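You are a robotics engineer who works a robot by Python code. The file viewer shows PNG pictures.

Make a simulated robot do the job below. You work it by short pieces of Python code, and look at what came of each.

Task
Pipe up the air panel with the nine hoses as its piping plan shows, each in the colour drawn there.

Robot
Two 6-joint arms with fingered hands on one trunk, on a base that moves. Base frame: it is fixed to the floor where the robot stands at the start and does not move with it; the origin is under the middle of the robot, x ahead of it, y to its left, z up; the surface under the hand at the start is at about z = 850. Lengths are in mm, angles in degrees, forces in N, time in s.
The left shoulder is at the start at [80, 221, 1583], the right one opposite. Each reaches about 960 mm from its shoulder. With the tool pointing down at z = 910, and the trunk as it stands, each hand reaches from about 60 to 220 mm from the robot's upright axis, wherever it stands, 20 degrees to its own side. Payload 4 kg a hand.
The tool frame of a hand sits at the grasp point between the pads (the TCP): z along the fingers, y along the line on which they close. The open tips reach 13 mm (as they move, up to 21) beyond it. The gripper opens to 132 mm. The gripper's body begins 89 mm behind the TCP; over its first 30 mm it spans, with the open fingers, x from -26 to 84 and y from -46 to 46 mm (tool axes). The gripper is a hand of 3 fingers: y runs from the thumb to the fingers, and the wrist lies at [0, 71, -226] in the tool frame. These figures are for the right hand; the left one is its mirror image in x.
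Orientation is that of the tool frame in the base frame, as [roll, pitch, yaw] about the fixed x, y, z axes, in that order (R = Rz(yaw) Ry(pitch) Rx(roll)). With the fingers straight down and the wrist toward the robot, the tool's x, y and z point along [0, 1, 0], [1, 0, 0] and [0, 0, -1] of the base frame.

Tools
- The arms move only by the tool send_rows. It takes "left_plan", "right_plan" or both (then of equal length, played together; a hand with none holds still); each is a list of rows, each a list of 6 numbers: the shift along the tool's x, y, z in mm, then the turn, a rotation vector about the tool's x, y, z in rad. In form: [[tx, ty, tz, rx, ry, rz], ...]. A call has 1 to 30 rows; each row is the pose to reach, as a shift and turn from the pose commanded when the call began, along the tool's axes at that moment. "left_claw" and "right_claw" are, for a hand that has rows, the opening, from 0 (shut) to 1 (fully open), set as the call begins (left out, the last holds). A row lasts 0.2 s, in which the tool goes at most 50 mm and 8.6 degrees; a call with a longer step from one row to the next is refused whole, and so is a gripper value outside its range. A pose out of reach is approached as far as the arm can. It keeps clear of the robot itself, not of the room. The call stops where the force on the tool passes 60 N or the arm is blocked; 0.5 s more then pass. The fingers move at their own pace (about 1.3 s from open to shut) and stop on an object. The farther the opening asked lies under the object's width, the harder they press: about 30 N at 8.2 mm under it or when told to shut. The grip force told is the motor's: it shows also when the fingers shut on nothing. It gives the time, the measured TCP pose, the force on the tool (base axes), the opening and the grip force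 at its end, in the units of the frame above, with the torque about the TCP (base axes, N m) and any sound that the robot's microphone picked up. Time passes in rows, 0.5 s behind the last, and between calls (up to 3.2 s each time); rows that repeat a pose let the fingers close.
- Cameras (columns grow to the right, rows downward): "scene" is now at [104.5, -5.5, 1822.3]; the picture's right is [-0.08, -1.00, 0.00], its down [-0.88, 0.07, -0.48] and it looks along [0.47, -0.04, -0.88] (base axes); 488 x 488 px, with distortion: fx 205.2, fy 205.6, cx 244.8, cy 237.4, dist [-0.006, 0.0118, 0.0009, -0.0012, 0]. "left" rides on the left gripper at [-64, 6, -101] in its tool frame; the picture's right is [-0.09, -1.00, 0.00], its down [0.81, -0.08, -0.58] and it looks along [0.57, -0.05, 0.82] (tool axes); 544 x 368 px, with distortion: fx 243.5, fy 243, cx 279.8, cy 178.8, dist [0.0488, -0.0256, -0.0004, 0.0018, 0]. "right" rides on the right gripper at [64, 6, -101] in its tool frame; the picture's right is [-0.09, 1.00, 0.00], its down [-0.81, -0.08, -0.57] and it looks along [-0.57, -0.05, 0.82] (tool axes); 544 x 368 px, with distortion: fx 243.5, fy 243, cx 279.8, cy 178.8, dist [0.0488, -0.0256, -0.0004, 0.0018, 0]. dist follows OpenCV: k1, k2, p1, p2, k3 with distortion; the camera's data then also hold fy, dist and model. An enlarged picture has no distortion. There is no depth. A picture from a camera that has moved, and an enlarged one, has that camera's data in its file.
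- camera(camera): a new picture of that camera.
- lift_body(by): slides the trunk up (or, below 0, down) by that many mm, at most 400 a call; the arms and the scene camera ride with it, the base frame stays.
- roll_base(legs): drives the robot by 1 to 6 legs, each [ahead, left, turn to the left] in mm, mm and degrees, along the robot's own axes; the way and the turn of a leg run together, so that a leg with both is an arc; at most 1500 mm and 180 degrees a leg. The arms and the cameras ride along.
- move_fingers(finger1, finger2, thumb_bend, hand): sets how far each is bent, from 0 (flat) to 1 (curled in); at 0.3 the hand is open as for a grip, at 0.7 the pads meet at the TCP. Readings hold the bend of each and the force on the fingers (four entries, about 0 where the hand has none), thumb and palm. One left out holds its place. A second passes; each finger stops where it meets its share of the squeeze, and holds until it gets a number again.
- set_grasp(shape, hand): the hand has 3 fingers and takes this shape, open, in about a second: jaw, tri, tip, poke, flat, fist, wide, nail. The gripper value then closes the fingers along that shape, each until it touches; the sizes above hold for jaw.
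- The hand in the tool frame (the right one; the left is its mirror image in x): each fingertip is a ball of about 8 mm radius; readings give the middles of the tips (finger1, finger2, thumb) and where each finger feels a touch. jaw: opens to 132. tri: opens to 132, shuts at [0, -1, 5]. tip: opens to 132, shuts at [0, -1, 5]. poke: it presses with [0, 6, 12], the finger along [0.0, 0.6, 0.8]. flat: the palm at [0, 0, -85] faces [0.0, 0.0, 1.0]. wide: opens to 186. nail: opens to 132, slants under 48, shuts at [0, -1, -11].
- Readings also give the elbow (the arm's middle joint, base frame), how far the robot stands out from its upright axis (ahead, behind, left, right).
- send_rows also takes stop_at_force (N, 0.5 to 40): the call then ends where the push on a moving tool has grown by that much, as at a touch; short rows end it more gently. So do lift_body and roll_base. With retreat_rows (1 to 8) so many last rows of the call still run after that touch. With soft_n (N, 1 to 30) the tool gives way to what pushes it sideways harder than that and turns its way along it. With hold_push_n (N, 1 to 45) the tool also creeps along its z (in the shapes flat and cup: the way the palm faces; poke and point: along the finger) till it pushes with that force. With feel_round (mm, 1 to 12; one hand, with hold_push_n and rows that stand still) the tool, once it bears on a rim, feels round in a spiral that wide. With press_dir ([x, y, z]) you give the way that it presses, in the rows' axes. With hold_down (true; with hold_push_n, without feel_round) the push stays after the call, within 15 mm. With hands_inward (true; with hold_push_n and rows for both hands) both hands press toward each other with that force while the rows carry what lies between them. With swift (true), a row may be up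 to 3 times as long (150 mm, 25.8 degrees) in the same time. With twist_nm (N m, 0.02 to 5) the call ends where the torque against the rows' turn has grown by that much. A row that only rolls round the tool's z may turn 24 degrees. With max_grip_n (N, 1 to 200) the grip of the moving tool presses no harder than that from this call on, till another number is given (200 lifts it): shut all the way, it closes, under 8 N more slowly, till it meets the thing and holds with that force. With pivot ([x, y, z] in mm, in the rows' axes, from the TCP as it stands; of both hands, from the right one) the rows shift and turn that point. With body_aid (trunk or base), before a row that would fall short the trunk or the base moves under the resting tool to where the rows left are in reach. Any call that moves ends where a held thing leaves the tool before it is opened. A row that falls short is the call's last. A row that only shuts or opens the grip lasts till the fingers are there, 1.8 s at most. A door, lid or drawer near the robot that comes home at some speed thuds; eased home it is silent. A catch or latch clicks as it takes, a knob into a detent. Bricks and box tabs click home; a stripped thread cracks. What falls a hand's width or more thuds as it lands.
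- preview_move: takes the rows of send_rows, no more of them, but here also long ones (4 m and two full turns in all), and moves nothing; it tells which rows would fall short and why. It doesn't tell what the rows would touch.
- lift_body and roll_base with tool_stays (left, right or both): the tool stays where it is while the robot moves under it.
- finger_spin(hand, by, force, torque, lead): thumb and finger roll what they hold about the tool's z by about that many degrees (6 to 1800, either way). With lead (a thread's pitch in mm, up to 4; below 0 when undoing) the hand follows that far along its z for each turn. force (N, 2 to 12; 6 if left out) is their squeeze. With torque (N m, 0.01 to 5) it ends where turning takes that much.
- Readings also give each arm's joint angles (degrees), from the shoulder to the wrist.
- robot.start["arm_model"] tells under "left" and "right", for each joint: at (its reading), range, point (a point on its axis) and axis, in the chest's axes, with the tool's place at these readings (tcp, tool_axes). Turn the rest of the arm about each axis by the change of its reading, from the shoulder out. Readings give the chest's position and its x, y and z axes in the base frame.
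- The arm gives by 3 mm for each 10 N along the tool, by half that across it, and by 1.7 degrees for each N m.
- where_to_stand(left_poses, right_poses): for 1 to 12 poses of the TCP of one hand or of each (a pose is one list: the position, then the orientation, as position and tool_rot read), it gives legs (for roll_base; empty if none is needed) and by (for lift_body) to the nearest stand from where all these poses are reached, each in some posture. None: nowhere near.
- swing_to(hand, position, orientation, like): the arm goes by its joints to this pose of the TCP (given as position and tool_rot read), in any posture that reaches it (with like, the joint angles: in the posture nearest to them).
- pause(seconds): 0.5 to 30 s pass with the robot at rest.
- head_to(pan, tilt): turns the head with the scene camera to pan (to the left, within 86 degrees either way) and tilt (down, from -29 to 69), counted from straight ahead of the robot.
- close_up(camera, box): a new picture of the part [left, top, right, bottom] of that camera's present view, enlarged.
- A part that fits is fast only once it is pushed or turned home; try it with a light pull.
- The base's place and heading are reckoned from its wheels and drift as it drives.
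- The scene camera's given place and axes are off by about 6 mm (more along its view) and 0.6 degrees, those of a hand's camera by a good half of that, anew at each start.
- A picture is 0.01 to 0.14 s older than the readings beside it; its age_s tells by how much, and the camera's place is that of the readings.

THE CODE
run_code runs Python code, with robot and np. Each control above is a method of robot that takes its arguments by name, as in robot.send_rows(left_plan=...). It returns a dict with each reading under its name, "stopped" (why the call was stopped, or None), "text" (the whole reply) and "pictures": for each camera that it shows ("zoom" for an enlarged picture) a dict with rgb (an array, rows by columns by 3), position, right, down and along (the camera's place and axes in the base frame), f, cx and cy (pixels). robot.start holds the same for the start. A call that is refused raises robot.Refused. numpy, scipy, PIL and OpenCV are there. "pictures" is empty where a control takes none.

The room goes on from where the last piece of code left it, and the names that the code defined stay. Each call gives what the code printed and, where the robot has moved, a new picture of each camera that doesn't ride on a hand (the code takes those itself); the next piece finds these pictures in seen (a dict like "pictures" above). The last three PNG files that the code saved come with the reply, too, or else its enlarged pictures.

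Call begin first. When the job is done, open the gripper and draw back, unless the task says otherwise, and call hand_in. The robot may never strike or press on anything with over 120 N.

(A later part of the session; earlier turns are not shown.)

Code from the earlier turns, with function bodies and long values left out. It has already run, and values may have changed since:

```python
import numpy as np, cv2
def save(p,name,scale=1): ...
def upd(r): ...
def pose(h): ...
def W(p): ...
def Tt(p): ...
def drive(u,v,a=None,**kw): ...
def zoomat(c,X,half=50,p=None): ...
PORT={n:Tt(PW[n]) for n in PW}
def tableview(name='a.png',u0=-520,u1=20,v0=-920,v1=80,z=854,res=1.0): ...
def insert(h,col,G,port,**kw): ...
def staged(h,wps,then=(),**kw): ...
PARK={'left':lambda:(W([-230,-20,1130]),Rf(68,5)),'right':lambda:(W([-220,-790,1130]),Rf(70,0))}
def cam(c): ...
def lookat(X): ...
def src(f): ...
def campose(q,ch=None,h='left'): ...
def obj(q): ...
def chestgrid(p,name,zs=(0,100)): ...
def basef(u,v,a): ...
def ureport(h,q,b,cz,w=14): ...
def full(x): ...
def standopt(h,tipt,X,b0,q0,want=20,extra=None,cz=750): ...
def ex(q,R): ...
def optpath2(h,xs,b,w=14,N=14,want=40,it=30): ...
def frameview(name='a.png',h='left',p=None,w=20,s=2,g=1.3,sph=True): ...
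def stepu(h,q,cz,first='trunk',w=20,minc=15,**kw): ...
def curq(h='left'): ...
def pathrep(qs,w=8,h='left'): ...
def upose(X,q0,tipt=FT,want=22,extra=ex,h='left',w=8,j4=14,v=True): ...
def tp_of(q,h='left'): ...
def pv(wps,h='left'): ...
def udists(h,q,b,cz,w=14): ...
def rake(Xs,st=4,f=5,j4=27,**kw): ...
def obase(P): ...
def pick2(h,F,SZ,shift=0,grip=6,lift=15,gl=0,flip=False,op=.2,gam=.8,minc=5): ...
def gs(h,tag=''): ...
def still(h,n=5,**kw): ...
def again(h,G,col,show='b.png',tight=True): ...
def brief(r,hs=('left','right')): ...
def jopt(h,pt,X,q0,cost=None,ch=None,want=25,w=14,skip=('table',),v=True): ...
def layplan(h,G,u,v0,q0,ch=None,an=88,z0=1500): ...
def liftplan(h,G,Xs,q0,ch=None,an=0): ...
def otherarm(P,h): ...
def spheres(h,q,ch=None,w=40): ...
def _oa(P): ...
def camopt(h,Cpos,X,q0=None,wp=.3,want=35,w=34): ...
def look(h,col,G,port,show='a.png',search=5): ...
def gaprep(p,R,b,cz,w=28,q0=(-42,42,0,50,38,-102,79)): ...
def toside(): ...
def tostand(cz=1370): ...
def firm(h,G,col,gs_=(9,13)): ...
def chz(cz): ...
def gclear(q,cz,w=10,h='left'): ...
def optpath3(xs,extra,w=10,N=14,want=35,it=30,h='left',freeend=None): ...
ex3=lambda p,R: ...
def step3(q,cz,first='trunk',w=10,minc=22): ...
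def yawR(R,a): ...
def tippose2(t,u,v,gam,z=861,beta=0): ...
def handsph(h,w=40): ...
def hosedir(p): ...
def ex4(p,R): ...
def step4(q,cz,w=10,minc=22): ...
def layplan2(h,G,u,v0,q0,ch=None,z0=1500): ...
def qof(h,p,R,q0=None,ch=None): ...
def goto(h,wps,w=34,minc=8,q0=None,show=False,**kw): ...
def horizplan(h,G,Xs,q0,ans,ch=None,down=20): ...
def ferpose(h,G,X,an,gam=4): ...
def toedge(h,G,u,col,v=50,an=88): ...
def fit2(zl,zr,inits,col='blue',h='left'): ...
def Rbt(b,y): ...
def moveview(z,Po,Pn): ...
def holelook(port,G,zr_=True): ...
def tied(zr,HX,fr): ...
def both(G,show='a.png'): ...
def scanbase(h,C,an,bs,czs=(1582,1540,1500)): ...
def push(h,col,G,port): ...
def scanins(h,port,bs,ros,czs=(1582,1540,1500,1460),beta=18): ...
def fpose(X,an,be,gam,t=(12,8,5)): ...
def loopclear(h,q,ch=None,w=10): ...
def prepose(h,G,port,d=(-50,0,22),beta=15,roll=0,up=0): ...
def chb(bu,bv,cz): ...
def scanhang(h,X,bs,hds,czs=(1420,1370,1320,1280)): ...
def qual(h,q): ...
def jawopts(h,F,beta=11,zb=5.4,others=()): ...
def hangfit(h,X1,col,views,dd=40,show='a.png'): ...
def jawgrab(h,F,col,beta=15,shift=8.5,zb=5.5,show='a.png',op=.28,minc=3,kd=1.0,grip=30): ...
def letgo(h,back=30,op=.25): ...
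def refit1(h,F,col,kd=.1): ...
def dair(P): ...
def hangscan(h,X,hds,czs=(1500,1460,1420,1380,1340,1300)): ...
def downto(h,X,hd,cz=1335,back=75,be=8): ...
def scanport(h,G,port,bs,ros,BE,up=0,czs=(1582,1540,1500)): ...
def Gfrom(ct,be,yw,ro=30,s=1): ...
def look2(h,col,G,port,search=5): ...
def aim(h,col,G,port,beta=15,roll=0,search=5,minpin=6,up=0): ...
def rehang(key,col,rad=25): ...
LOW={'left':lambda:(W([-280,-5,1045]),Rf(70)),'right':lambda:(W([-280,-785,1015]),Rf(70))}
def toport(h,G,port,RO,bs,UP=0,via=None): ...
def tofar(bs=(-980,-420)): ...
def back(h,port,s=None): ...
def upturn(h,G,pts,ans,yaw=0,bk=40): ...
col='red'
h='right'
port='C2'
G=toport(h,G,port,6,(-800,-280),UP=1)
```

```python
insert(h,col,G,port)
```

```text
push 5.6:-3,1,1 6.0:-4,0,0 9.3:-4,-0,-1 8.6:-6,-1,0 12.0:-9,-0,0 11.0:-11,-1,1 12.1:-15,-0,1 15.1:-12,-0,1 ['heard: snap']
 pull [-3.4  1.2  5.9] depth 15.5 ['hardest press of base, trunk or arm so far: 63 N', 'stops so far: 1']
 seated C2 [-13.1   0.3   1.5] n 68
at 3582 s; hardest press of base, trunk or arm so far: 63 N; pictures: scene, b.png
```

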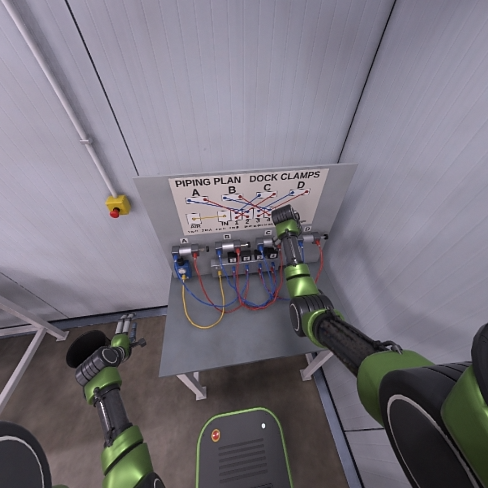

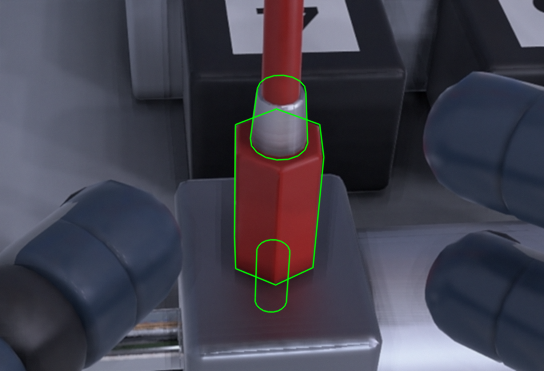

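```python
print(Tt(pose(h)[0])); back(h,port); print(Tt(pose(h)[0]),curq(h).round()); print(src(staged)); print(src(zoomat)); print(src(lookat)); print(PARK,LOW)
```

```text
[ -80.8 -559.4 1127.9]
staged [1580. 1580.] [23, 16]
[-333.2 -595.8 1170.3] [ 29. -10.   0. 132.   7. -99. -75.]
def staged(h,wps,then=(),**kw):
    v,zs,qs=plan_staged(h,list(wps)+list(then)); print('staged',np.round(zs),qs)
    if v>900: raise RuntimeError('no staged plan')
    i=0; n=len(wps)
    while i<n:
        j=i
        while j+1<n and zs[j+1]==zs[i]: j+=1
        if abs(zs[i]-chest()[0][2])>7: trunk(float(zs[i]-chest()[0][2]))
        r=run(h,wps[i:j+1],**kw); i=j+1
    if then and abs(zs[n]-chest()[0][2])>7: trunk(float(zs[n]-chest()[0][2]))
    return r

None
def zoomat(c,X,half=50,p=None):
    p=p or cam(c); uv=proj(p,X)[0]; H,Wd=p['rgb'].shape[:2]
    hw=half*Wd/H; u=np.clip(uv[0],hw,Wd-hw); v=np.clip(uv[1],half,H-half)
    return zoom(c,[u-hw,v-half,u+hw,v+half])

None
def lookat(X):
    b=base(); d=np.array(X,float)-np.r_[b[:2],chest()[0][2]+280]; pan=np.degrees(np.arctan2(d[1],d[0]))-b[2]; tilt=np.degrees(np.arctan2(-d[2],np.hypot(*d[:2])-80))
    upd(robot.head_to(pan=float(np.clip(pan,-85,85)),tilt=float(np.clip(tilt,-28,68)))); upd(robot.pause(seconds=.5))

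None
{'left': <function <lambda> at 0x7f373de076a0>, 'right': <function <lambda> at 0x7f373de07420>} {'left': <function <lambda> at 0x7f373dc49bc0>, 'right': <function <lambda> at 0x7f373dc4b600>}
at 3585 s; hardest press of base, trunk or arm so far: 63 N; pictures: scene
```

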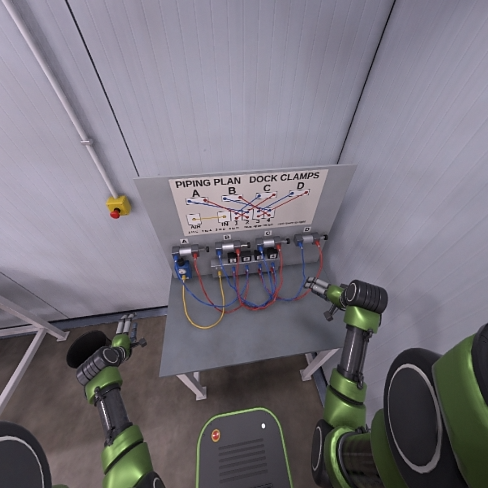

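```python
p=cam('scene')
z1=zoomat('scene',W([0,-420,1310]),82,p); save(z1,'a.png',2)
z2=zoomat('scene',W([-60,-230,1000]),50,p); save(z2,'b.png',2)
z3=zoomat('scene',W([-60,-580,1000]),50,p); save(z3,'c.png',2)
print({k:np.round(v,1).tolist() for k,v in PORT.items()})
```

```text
{'A1': [-43.8, -69.6, 1090.8], 'A2': [-43.8, -157.8, 1090.5], 'B1': [-43.8, -269.8, 1090.2], 'B2': [-43.8, -358.0, 1090.0], 'C1': [-43.8, -470.0, 1089.7], 'C2': [-43.8, -558.1, 1089.5], 'D1': [-43.8, -670.1, 1089.2], 'D2': [-43.8, -758.3, 1089.0], 'AIR': [-42.5, -72.9, 929.8], 'IN': [-43.7, -258.2, 930.3], 'U1': [-43.7, -333.3, 954.0], 'L1': [-43.7, -333.2, 906.0], 'U2': [-43.7, -403.4, 953.8], 'L2': [-43.7, -403.3, 905.8], 'U3': [-43.7, -473.6, 953.6], 'L3': [-43.7, -473.4, 905.7], 'U4': [-43.7, -543.7, 953.5], 'L4': [-43.7, -543.5, 905.5]}
at 3585 s; hardest press of base, trunk or arm so far: 63 N; pictures: a.png, b.png, c.png
```

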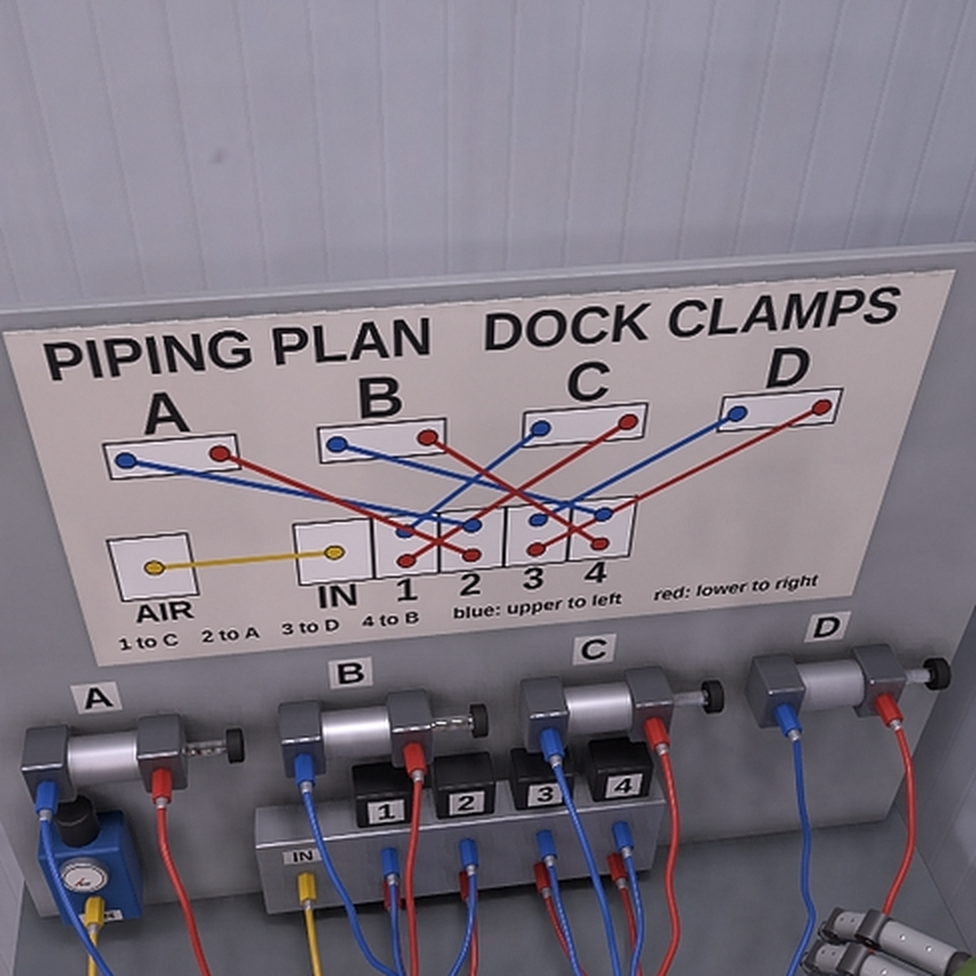

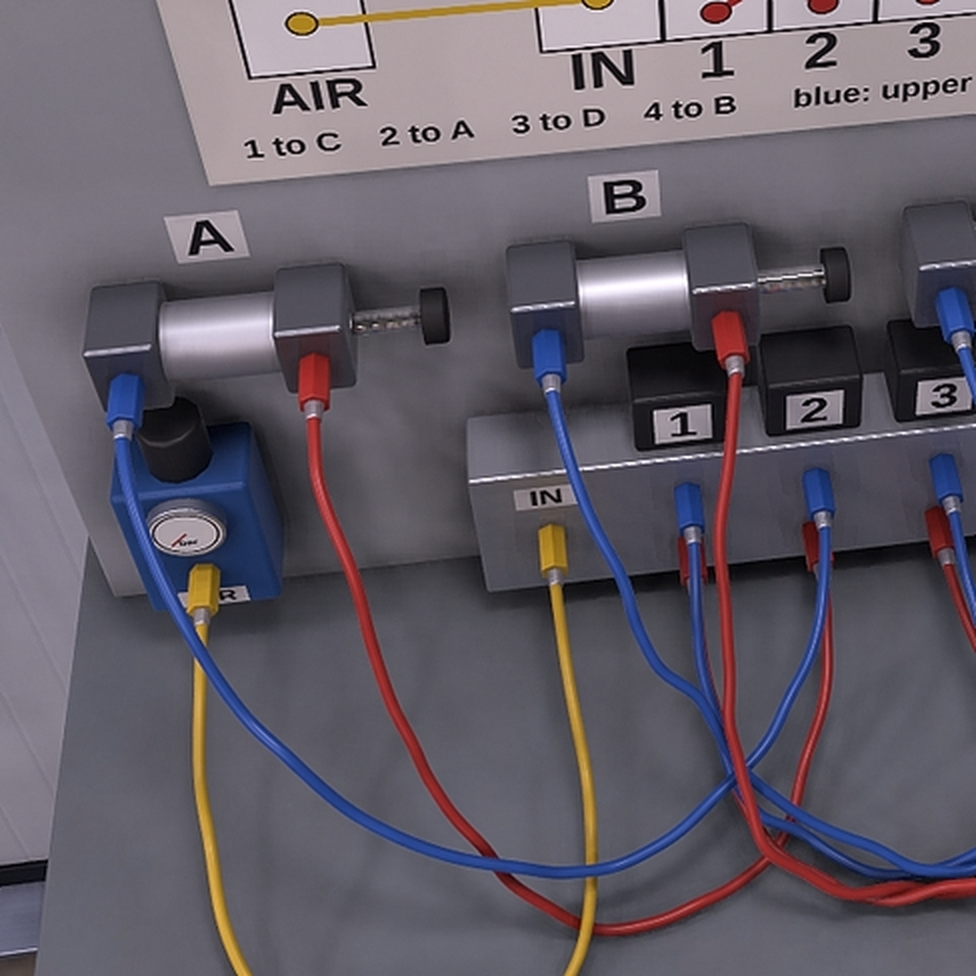

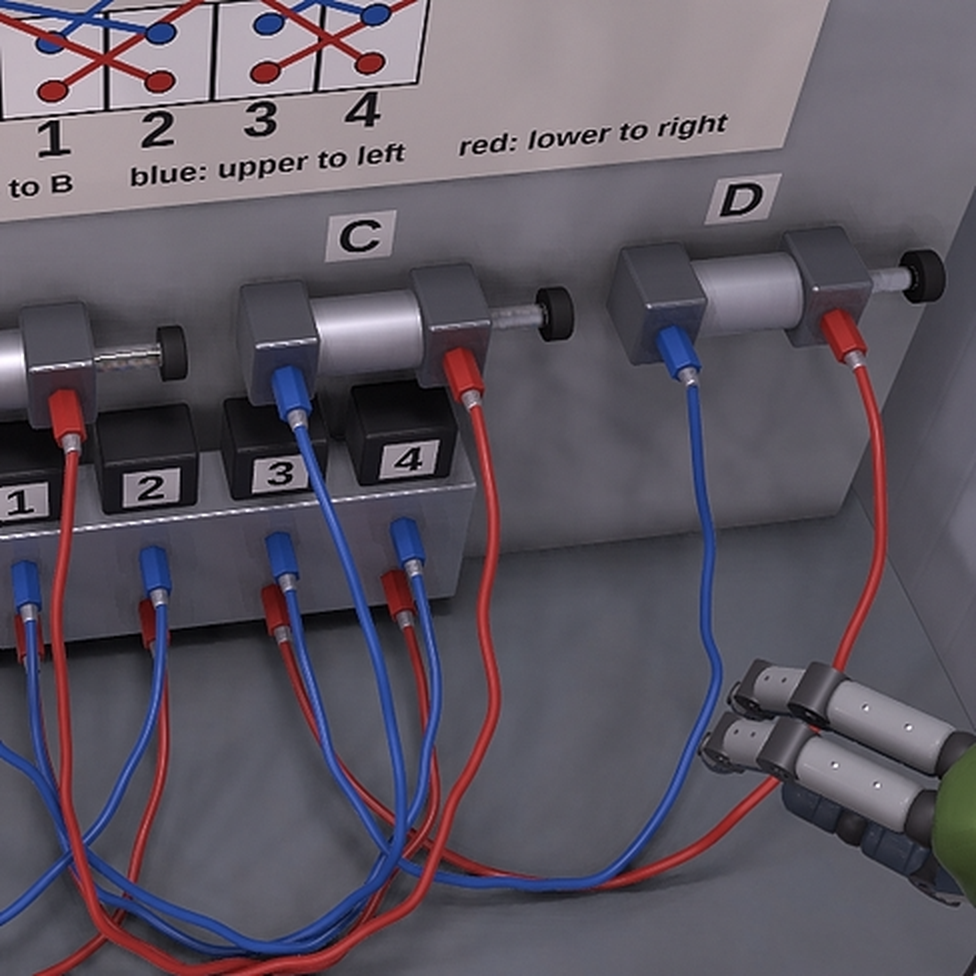

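```python
print(Tt(pose('left')[0]),Tt(pose('right')[0]))
r=robot.send_rows(left_plan=[[0]*6]*7,right_plan=[[0]*6]*7,left_claw=1,right_claw=1); upd(r); print(r['stopped'])
drive(-1000,-280); lookat([0,-400,1050]); r=robot.pause(seconds=3); upd(r); print(r['text'][:1200])
p=cam('scene'); save(zoomat('scene',W([-100,-410,1010]),80,p),'a.png',2); tableview('b.png',u0=-620,v1=130)
print(Tt(pose('left')[0]),Tt(pose('right')[0]))
```

```text
[-293.7   93.9 1016.5] [-333.2 -595.8 1170.3]
None
base [-995.5 -283.3   -0.2] None [542.0, 290.0, 431.0, 419.0]
time_s: 3594.5
left_position: [299.0, 392.9, 1017.8]
left_tool_rot: [109.9, -0.3, 75.6]
left_ft_force: [0.5, -0.5, 0.3]
left_mean force: [-0.02, 0.04, 0.05]
left_wrist_torque: [0.02, 0.01, 0.01]
left_grip_width: 131.5
left_grasp_force: 0.1
left_shape: jaw
left_bend: [0.3, 0.3, 0.3]
left_finger forces: [0.1, 0.0, 0.0, 0.1, 0.1, 0.0]
left_fingertips: [[-11.5, 73.3, 5.7], [12.1, 73.8, 4.5], [0.3, -75.0, 3.3]]
left_joint angles: [33.3, -14.9, 0.0, 103.1, 17.2, -63.1, -36.7]
left_elbow: [-208.9, 334.7, 1211.5]
right_position: [81.9, -263.2, 1169.5]
right_tool_rot: [127.7, 20.4, 119.9]
right_ft_force: [-0.3, 0.1, -1.3]
right_mean force: [0.09, 0.0, -0.03]
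right_wrist_torque: [0.02, 0.02, 0.01]
right_grip_width: 131.4
right_grasp_force: 0.1
right_shape: jaw
right_bend: [0.3, 0.3, 0.31]
right_finger forces: [0.0, 0.1, 0.0, 0.0, 0.1, 0.0]
right_fingertips: [[12.2, 73.3, 6.2], [-12.4, 74.1, 5.0], [0.7, -75.0, 3.5]]
right_joint angles: [29.5, -10.2, 0.0, 131.8, 6.7, -98.7, -74.6]
right_elbow: [-289.9, -51.2, 1208.0]
trunk travel left (down, up): [-835.0, 5.0]
robot x, y, heading: [-290.9, 159.8, -15.3]
stands out: [544.0, 290.0, 431.0, 419.0]
chest position: [-286.8, 161.4, 1580.9]
chest axes
[-486.4   95.3 1017.8] [-525.4 -594.7 1169.5]
at 3594 s; hardest press of base, trunk or arm so far: 63 N; pictures: scene, a.png, b.png
```

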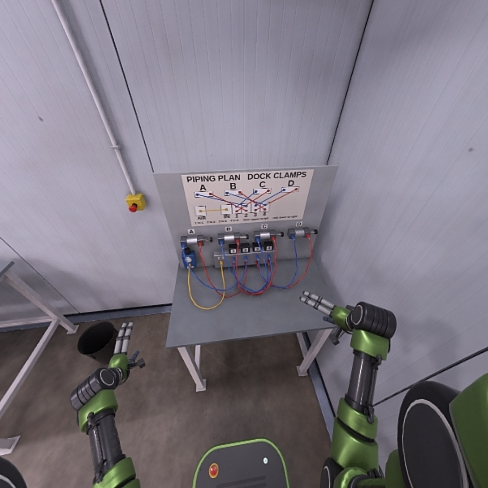

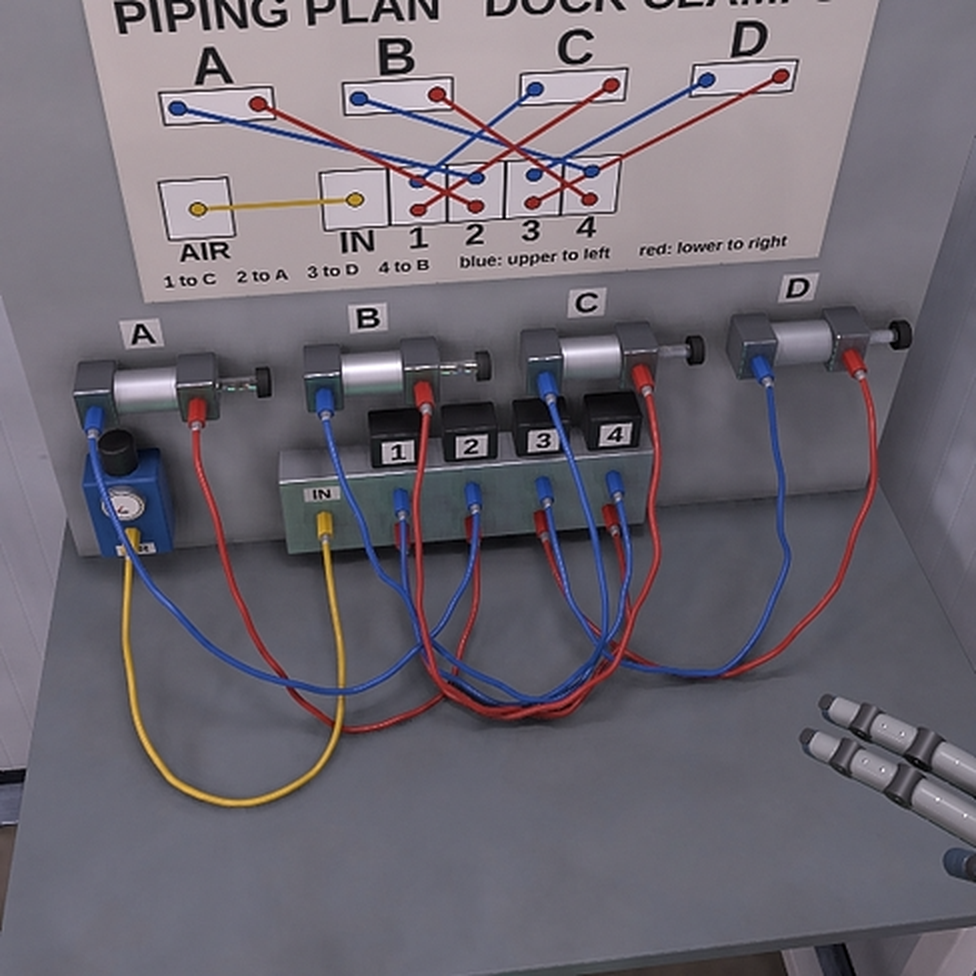

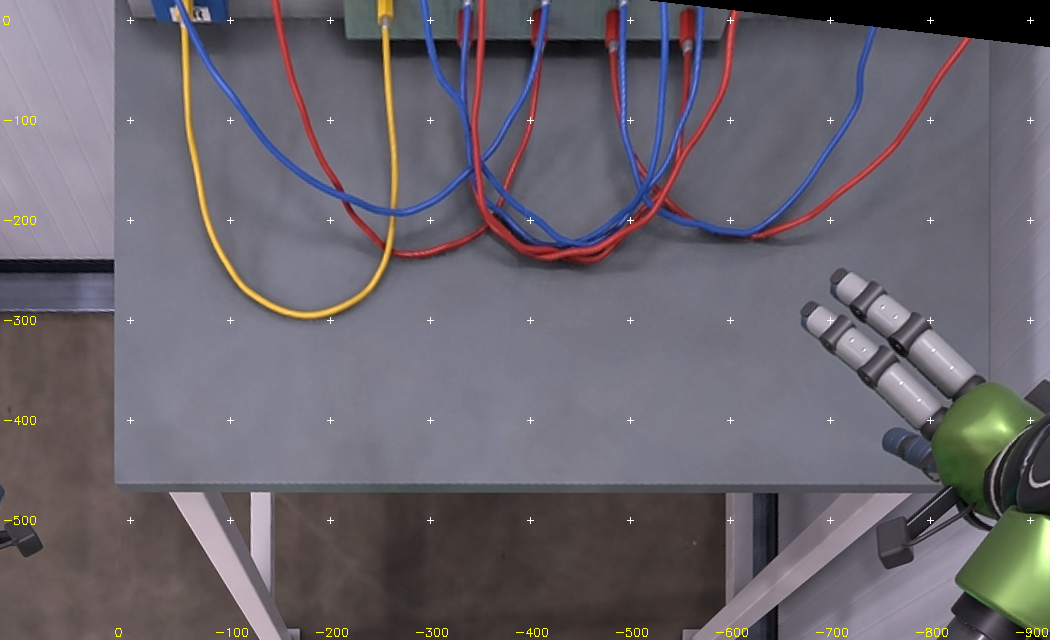

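Request:
hand_in()

```text
Handed in.
```

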